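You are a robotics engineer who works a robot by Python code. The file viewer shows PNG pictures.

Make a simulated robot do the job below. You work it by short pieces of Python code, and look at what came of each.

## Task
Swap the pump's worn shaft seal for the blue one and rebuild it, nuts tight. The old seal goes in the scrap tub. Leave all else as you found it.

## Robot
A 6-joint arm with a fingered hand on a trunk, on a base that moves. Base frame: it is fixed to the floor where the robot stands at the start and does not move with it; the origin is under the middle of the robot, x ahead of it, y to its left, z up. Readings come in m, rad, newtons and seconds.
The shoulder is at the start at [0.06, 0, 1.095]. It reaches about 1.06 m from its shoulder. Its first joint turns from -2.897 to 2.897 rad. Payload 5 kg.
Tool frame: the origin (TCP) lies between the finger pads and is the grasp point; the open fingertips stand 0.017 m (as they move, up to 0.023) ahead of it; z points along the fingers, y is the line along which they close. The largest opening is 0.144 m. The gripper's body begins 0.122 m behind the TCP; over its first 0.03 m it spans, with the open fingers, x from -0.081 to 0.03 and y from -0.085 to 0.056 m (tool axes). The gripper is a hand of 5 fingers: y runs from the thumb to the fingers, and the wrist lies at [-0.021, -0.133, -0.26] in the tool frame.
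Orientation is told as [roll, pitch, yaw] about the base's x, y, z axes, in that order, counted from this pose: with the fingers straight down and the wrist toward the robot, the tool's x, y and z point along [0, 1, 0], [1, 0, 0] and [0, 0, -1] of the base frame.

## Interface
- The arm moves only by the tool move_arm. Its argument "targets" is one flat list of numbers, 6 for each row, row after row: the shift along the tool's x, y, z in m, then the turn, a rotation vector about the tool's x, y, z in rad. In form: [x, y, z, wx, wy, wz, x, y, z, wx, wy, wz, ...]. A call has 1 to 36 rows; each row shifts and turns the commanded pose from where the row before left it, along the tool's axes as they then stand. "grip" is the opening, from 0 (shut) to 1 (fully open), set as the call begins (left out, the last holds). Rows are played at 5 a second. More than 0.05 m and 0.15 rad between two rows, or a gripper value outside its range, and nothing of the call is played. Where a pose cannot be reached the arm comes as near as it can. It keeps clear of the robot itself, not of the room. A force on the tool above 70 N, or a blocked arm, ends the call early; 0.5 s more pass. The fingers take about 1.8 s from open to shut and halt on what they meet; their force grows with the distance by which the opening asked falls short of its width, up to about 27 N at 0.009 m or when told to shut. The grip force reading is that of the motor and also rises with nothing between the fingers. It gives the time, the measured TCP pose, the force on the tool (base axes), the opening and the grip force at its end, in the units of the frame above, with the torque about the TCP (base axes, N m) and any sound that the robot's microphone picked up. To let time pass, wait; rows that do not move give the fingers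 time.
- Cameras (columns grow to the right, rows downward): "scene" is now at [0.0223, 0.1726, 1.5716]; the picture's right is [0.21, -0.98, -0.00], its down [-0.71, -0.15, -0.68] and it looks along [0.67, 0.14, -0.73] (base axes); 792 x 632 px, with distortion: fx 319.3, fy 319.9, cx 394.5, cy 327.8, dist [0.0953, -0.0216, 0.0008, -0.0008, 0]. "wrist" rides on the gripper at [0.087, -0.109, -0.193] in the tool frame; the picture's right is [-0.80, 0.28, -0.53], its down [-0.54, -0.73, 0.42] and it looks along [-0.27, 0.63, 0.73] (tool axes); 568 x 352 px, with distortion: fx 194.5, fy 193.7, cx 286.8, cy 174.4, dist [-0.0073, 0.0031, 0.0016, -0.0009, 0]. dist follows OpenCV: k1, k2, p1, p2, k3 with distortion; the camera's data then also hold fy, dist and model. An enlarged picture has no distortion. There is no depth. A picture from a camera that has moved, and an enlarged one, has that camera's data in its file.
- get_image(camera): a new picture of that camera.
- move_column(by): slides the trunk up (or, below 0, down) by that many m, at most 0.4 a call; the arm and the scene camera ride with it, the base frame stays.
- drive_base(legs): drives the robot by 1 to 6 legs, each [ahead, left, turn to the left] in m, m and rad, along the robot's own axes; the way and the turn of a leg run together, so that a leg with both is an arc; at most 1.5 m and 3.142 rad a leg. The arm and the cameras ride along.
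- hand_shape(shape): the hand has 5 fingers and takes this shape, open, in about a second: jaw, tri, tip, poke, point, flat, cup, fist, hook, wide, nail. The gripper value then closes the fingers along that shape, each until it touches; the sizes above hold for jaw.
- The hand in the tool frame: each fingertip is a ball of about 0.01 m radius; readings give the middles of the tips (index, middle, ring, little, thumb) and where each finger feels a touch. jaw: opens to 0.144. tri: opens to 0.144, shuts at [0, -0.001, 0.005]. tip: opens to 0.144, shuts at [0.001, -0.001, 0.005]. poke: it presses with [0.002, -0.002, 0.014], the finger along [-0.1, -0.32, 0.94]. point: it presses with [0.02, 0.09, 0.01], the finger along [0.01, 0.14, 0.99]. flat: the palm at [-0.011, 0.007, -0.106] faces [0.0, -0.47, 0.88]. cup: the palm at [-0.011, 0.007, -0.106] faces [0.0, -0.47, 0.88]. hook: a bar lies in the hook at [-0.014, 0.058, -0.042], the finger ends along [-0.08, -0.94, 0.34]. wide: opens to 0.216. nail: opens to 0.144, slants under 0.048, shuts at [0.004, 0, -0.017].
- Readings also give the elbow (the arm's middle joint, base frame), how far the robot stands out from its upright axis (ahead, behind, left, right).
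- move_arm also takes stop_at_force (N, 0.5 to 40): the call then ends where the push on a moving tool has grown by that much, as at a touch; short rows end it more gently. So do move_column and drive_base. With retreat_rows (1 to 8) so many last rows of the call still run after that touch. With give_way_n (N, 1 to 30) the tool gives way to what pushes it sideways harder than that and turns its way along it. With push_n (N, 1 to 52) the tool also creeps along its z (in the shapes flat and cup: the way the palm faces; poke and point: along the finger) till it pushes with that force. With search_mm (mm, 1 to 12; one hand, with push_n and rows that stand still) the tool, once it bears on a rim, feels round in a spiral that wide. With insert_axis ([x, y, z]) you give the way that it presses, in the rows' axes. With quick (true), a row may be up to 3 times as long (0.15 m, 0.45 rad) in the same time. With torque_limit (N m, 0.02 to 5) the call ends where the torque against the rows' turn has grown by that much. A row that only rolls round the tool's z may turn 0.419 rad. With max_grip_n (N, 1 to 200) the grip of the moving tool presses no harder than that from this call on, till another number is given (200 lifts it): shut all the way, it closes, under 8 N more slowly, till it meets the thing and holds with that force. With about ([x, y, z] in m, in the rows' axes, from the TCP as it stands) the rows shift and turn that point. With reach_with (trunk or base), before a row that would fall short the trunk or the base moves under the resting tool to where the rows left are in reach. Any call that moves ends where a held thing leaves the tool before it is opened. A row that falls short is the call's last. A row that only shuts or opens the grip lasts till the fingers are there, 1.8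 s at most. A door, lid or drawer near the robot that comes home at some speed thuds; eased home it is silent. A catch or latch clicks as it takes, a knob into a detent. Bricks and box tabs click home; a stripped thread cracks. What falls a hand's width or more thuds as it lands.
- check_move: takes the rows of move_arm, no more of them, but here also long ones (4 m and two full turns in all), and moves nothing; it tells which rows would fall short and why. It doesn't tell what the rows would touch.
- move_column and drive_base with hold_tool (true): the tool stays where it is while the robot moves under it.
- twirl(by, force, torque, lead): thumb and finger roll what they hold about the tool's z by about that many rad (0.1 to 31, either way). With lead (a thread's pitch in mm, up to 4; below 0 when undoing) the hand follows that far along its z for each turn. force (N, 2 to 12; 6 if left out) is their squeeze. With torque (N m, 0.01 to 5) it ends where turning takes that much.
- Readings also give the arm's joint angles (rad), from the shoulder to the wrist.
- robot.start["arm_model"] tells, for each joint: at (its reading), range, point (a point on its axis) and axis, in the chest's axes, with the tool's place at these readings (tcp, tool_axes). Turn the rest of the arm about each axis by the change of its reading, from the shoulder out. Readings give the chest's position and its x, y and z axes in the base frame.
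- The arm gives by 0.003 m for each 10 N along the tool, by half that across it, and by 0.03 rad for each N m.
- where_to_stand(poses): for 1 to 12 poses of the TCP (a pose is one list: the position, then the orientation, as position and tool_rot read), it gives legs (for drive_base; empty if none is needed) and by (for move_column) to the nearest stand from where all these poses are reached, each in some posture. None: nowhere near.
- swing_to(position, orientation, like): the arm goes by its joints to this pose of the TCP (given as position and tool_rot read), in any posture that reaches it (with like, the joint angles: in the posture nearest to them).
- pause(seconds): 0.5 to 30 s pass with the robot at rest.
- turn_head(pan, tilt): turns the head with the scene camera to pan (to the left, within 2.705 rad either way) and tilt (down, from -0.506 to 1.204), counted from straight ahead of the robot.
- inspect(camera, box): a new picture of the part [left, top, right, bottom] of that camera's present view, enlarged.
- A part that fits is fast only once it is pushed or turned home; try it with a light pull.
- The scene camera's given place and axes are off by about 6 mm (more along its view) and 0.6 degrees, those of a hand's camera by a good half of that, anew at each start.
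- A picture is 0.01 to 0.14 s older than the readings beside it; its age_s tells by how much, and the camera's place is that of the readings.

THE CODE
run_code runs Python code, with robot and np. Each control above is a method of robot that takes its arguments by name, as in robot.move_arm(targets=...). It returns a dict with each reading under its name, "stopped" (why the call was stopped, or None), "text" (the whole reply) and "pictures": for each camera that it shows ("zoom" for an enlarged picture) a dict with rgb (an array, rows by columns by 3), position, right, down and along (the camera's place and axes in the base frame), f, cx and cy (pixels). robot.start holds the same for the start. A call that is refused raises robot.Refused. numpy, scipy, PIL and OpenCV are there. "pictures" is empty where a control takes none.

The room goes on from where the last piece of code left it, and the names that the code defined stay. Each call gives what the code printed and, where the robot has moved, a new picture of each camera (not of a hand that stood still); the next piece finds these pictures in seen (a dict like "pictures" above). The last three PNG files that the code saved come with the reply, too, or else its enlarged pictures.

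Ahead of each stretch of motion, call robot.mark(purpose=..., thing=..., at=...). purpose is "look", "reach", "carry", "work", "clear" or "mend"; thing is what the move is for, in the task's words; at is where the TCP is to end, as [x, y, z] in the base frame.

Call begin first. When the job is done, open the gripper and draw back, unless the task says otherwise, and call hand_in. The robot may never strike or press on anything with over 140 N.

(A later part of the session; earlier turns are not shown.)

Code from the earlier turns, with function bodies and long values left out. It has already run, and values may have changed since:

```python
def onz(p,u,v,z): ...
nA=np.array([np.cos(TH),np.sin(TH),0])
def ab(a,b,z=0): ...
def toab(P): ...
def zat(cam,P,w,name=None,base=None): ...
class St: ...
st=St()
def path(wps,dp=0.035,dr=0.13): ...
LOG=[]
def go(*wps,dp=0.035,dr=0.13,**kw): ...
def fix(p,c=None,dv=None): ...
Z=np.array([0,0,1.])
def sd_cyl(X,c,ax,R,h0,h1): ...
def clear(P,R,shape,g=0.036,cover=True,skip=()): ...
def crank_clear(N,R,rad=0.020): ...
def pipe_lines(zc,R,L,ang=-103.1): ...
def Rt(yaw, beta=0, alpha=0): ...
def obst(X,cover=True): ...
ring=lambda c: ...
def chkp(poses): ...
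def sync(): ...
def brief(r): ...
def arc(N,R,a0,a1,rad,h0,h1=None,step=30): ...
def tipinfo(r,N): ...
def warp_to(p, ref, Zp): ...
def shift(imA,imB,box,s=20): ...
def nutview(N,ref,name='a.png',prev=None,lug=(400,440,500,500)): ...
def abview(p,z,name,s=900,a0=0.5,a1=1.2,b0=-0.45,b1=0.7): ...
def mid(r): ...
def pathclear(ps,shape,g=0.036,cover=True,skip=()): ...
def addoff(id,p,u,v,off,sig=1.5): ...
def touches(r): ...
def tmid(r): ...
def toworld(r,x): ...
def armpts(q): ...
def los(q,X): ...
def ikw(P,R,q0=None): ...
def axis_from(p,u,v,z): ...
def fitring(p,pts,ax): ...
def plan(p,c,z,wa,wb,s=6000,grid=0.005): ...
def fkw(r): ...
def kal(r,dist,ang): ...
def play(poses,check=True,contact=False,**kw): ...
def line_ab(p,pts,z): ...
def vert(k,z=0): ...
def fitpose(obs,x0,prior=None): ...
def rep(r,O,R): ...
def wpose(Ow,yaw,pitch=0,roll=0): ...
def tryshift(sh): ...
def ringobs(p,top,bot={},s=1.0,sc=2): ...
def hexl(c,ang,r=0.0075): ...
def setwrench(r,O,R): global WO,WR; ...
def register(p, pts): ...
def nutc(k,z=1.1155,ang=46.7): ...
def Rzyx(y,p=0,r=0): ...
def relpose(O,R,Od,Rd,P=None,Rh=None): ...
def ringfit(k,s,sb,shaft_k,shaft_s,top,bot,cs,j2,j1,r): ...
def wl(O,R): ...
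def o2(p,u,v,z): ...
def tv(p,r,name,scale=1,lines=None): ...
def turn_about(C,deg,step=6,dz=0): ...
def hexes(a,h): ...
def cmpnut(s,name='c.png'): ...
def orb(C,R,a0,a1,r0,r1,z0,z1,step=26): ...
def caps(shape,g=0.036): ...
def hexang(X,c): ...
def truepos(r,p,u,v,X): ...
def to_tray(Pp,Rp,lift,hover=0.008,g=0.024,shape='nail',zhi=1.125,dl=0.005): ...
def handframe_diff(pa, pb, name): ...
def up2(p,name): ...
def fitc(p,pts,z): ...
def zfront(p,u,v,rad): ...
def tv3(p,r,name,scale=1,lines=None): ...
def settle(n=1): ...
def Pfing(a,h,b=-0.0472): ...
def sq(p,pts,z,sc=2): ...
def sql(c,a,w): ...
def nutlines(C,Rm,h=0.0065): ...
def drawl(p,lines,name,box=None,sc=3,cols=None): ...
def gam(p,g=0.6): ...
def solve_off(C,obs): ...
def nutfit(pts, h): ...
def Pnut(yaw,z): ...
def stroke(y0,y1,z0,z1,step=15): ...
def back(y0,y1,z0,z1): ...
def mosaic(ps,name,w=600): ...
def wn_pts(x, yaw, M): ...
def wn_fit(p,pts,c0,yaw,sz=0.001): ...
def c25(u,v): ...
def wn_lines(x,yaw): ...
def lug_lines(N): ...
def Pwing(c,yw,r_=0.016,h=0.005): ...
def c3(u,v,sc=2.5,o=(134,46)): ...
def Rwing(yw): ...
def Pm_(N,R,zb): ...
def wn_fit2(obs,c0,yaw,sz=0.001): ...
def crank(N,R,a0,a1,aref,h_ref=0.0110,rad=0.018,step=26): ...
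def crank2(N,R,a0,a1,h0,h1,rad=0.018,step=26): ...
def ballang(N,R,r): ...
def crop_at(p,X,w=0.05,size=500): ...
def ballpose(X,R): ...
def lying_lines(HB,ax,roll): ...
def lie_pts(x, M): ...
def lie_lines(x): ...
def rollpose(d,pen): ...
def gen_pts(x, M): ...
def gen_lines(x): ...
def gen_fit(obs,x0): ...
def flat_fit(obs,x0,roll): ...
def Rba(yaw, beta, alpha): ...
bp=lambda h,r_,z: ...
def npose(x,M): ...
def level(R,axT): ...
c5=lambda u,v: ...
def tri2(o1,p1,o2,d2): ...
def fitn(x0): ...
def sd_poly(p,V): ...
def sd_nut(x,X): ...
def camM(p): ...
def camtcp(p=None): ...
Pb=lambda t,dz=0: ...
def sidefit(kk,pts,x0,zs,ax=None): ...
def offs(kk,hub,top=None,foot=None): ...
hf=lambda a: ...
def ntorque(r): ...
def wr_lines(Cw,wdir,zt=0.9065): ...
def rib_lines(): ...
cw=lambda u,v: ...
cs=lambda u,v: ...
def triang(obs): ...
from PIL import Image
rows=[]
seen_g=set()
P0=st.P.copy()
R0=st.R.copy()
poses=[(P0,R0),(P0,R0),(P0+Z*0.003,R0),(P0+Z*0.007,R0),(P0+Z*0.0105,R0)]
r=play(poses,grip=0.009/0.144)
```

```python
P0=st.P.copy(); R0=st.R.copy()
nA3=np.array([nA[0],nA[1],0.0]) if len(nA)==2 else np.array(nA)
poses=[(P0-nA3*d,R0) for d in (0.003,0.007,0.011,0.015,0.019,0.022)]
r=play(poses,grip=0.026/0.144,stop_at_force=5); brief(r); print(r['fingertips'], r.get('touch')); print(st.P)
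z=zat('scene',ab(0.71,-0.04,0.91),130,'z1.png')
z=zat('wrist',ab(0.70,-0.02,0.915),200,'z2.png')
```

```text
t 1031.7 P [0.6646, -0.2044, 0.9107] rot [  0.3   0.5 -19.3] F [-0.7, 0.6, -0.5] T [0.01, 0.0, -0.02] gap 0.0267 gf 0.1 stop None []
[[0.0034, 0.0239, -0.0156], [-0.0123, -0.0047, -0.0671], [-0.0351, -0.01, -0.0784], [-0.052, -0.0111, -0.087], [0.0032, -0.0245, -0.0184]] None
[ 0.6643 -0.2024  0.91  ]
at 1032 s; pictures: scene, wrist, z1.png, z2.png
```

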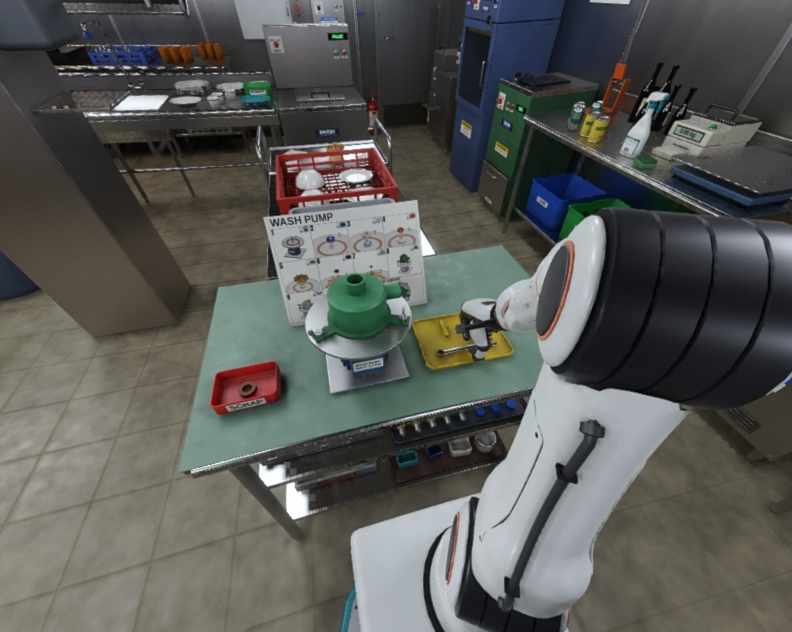

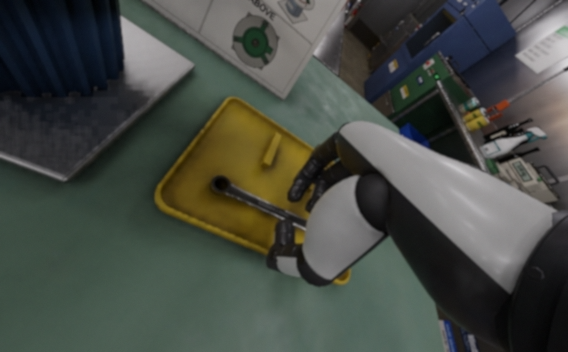

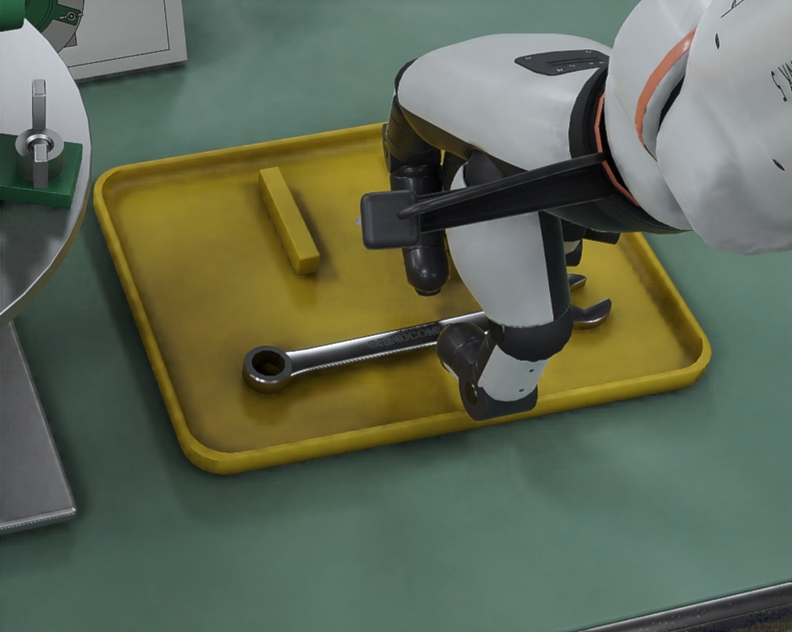

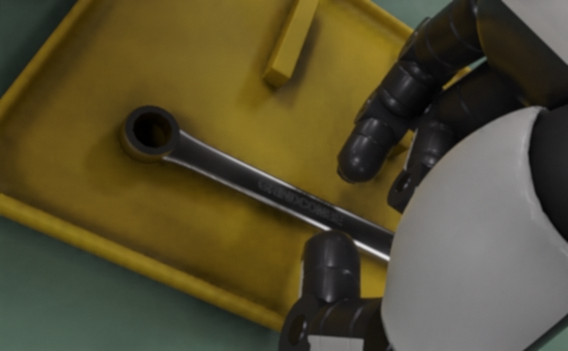

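```python
P0=st.P.copy(); R0=st.R.copy()
for tgt in ([0.62,-0.28,1.08],[0.60,-0.30,1.08],[0.58,-0.33,1.08],[0.56,-0.36,1.08]):
    ps=path([(P0+Z*0.045,R0,0.025),(np.array(tgt),R0,0.035)],0.035,0.13)
    print(tgt,len(ps),chkp(ps))
```

```text
[0.62, -0.28, 1.08] 7 every row is in reach
[0.6, -0.3, 1.08] 7 every row is in reach
[0.58, -0.33, 1.08] 8 every row is in reach
[0.56, -0.36, 1.08] 9 every row is in reach
at 1032 s; pictures: scene, wrist
```

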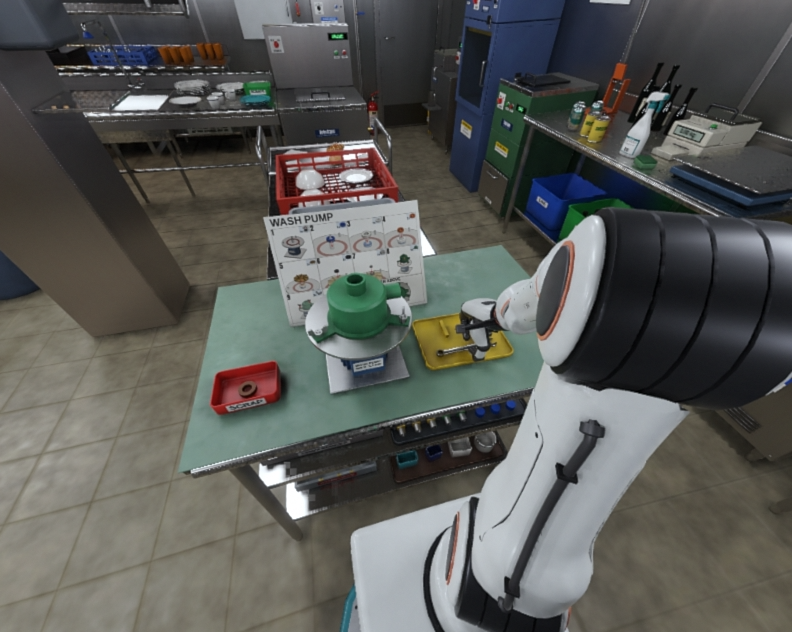

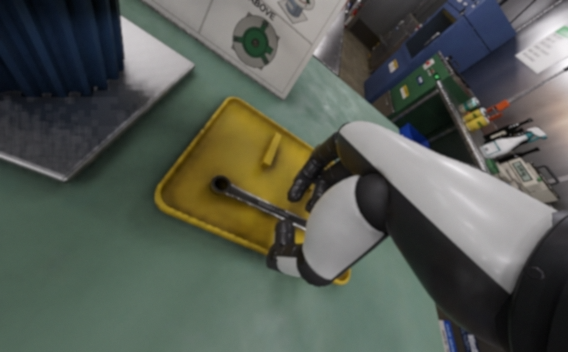

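```python
tgt=np.array([0.61,-0.30,1.08])
robot.mark(purpose="clear",thing="wrench",at=[float(x) for x in tgt])
P0=st.P.copy(); R0=st.R.copy()
r=go((P0+Z*0.04,R0,0.025),grip=0.04/0.144); brief(r)
r=go((tgt,st.R.copy(),0.025),grip=1.0); brief(r)
z=zat('scene',ab(0.72,-0.04,0.91),130,'z1.png')
z=zat('scene',ab(0.743,0.2353,1.08),140,'z2.png')
z=zat('scene',ab(0.709,0.52,0.91),130,'z3.png')
```

```text
t 1032.5 P [0.6629, -0.2047, 0.9505] rot [  0.2   0.3 -19.3] F [-0.2, 0.5, 0.1] T [0.02, -0.01, -0.02] gap 0.0362 gf 0.1 stop None []
t 1034.3 P [0.6422, -0.313, 1.0798] rot [  0.2   0.4 -19.4] F [0.5, -0.2, -0.7] T [0.02, -0.01, 0.0] gap 0.1379 gf 0.1 stop None []
at 1038 s; pictures: scene, wrist, z1.png, z2.png, z3.png
```

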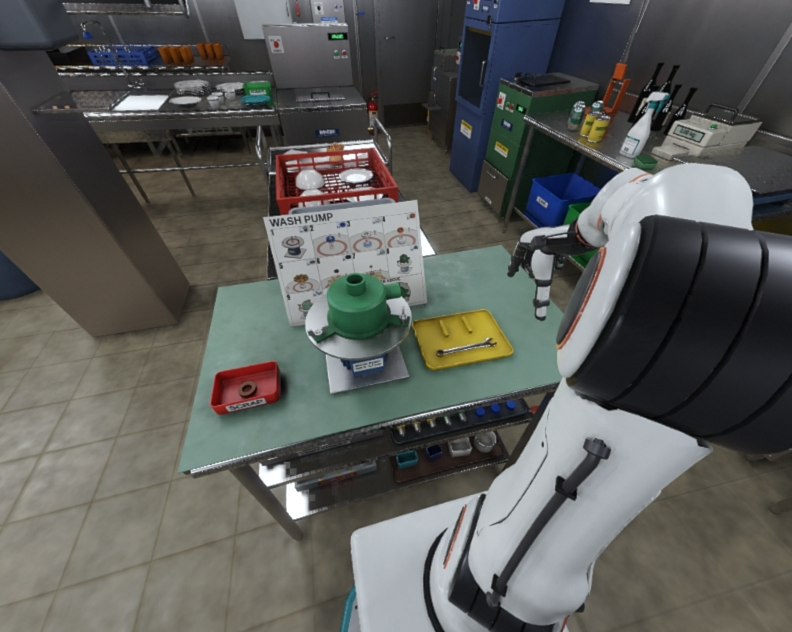

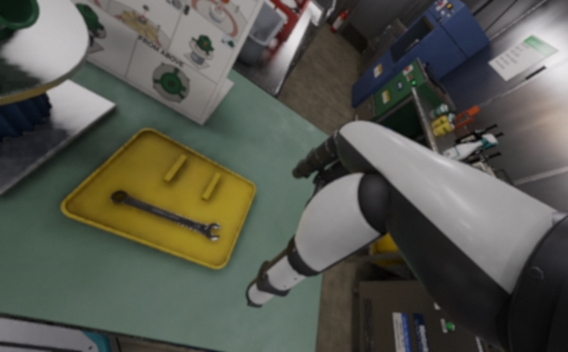

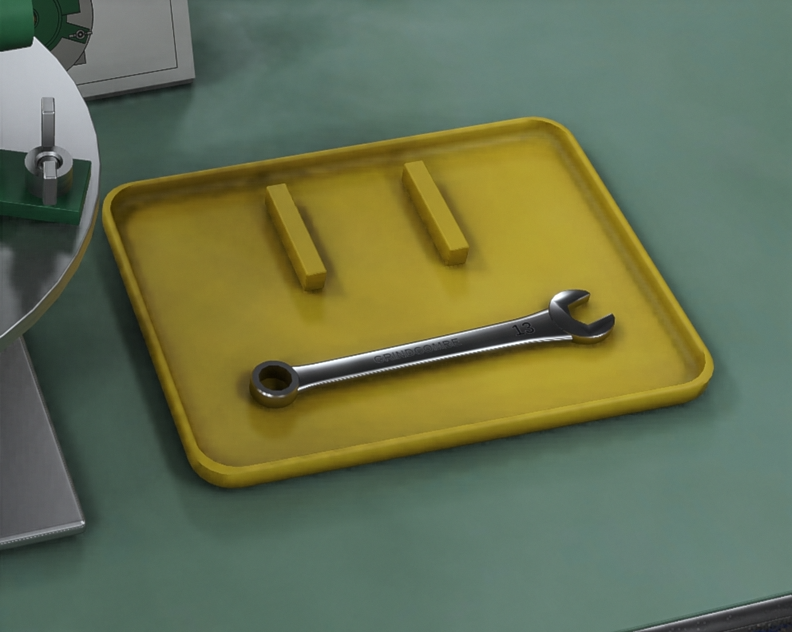

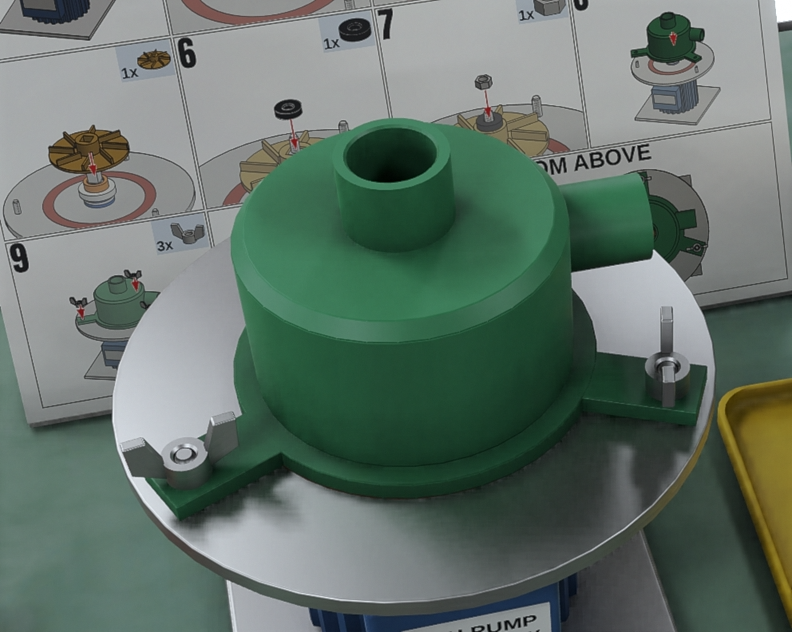

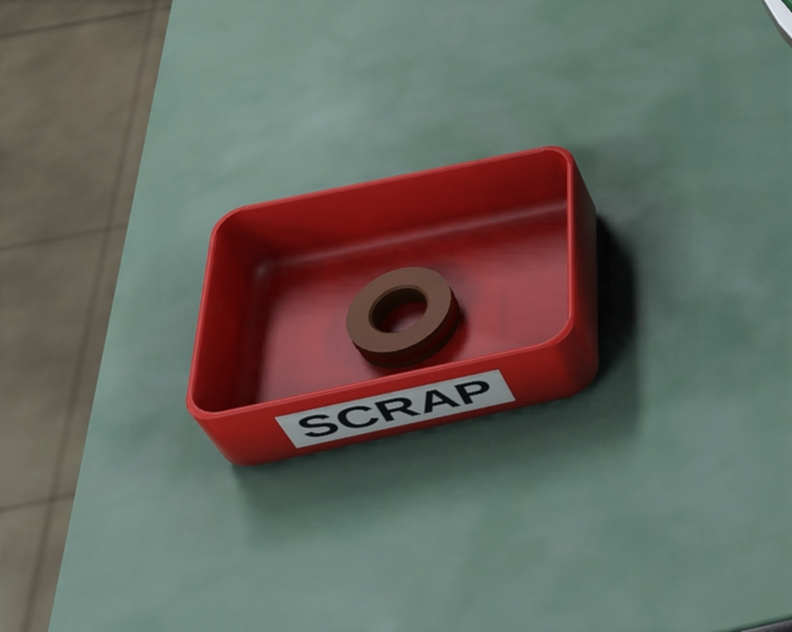

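```python
print(st.r['text']); print(st.P)
Image.fromarray(robot.start['pictures']['scene']['rgb']).save('start.png')
z=zat('scene',ab(0.72,-0.04,0.91),130,'z1.png')
try:
    zz=fix(z)
except Exception as e:
    print('fix',e); zz=z
for nm,uv in (('ring',(274,377)),('jaw',(590,310)),('mid',(425,347))):
    try:
        p=onz(zz,uv,0.912); print(nm,p,toab(p))
    except Exception as e: print(e)
z=zat('wrist',np.array([0.8801,0.0353,1.075]),140,'z2.png')
```

```text
time: 1034.3
position: [0.6422, -0.313, 1.0798]
tool_rot: [0.003, 0.007, -0.338]
ft_force: [0.5, -0.2, -0.7]
ft_torque: [0.02, -0.01, 0.0]
finger_gap: 0.1379
grasp_force: 0.1
shape: nail
fingertips: [[0.0001, 0.0765, 0.005], [-0.0123, -0.0047, -0.0671], [-0.0351, -0.01, -0.0784], [-0.052, -0.0111, -0.087], [0.0006, -0.0831, 0.0033]]
joint angles: [0.759, 0.056, 0.0, 1.866, 0.319, 0.894, -1.204]
elbow: [0.2927, 0.0399, 1.4481]
joints allow a turn about the tool's z of: [2.967, -1.571]
trunk travel left (down, up): [-0.504, 0.086]
robot x, y, heading: [0.2036, 0.1058, -0.232]
stands out: [0.616, 0.319, 0.319, 0.399]
chest position: [0.2017, 0.1053, 1.0953]
chest axes: [[0.9732, -0.2299, -0.0006], [0.2299, 0.9732, 0.0004], [0.0005, -0.0005, 1.0]]
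head pan, tilt: [-0.248, 0.799]
[ 0.6374 -0.3111  1.0798]
onz() missing 1 required positional argument: 'z'
onz() missing 1 required positional argument: 'z'
onz() missing 1 required positional argument: 'z'
at 1042 s; pictures: start.png, z1.png, z2.png
```

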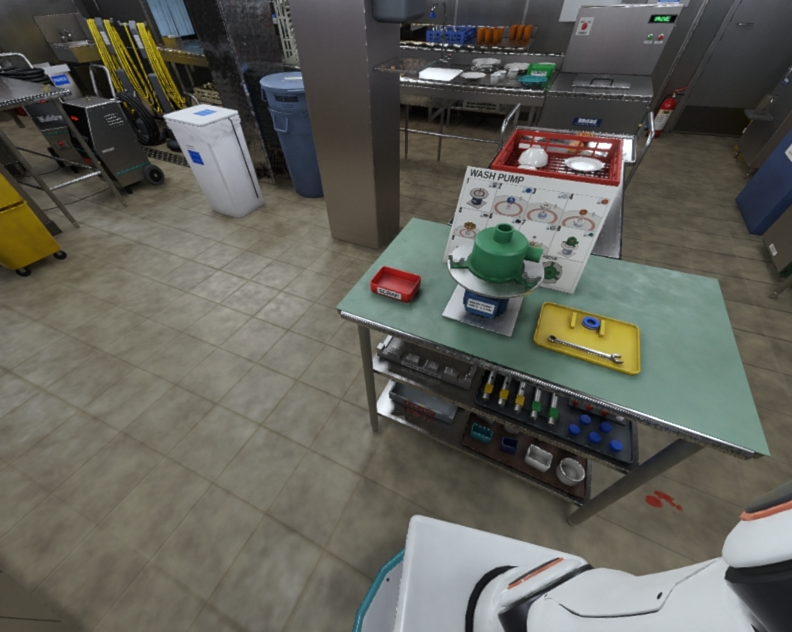

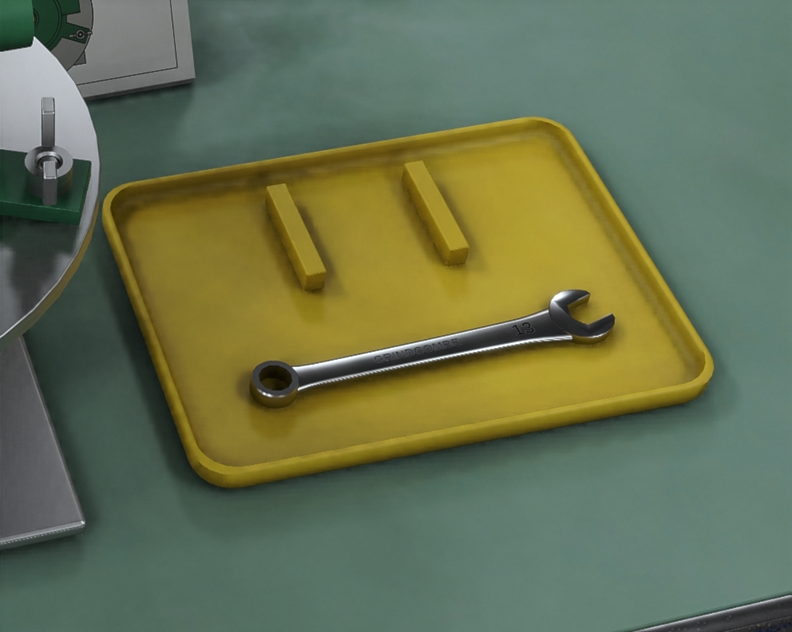

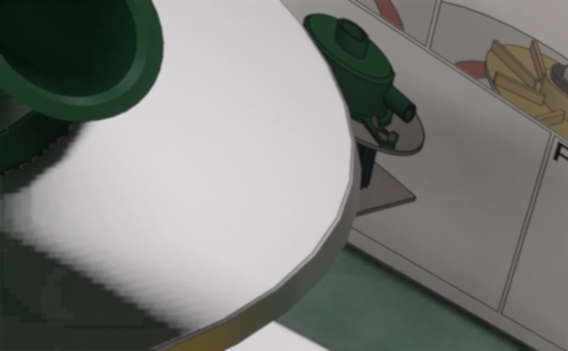

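```python
for nm,uv in (('ring',(274,377)),('jaw',(590,310)),('mid',(425,347))):
    p=onz(zz,uv[0],uv[1],0.912); print(nm,p,toab(p))
s0=fix(robot.start['pictures']['scene'])
for nm,uv in (('ring0',(551.5,338.5)),('jaw0',(617,358.5))):
    p=onz(s0,uv[0],uv[1],0.912); print(nm,p,toab(p))
z=zat('scene',ab(0.743,0.2353,1.08),210,'z2.png')
```

```text
ring [ 0.6861 -0.123   0.912 ] [0.6962 0.0357]
jaw [ 0.6517 -0.2709  0.912 ] [ 0.6962 -0.1162]
mid [ 0.669  -0.1919  0.912 ] [ 0.6951 -0.0353]
ring0 [ 0.6671 -0.1154  0.912 ] [0.6759 0.0388]
jaw0 [ 0.6293 -0.2607  0.912 ] [ 0.672  -0.1113]
at 1044 s; pictures: z2.png
```

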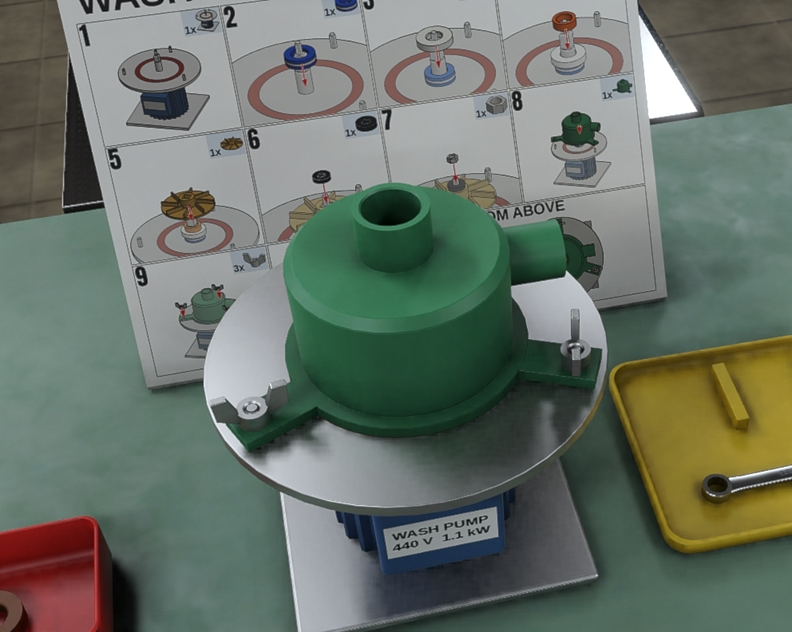

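Request:
hand_in()

```text
Handed in.
```

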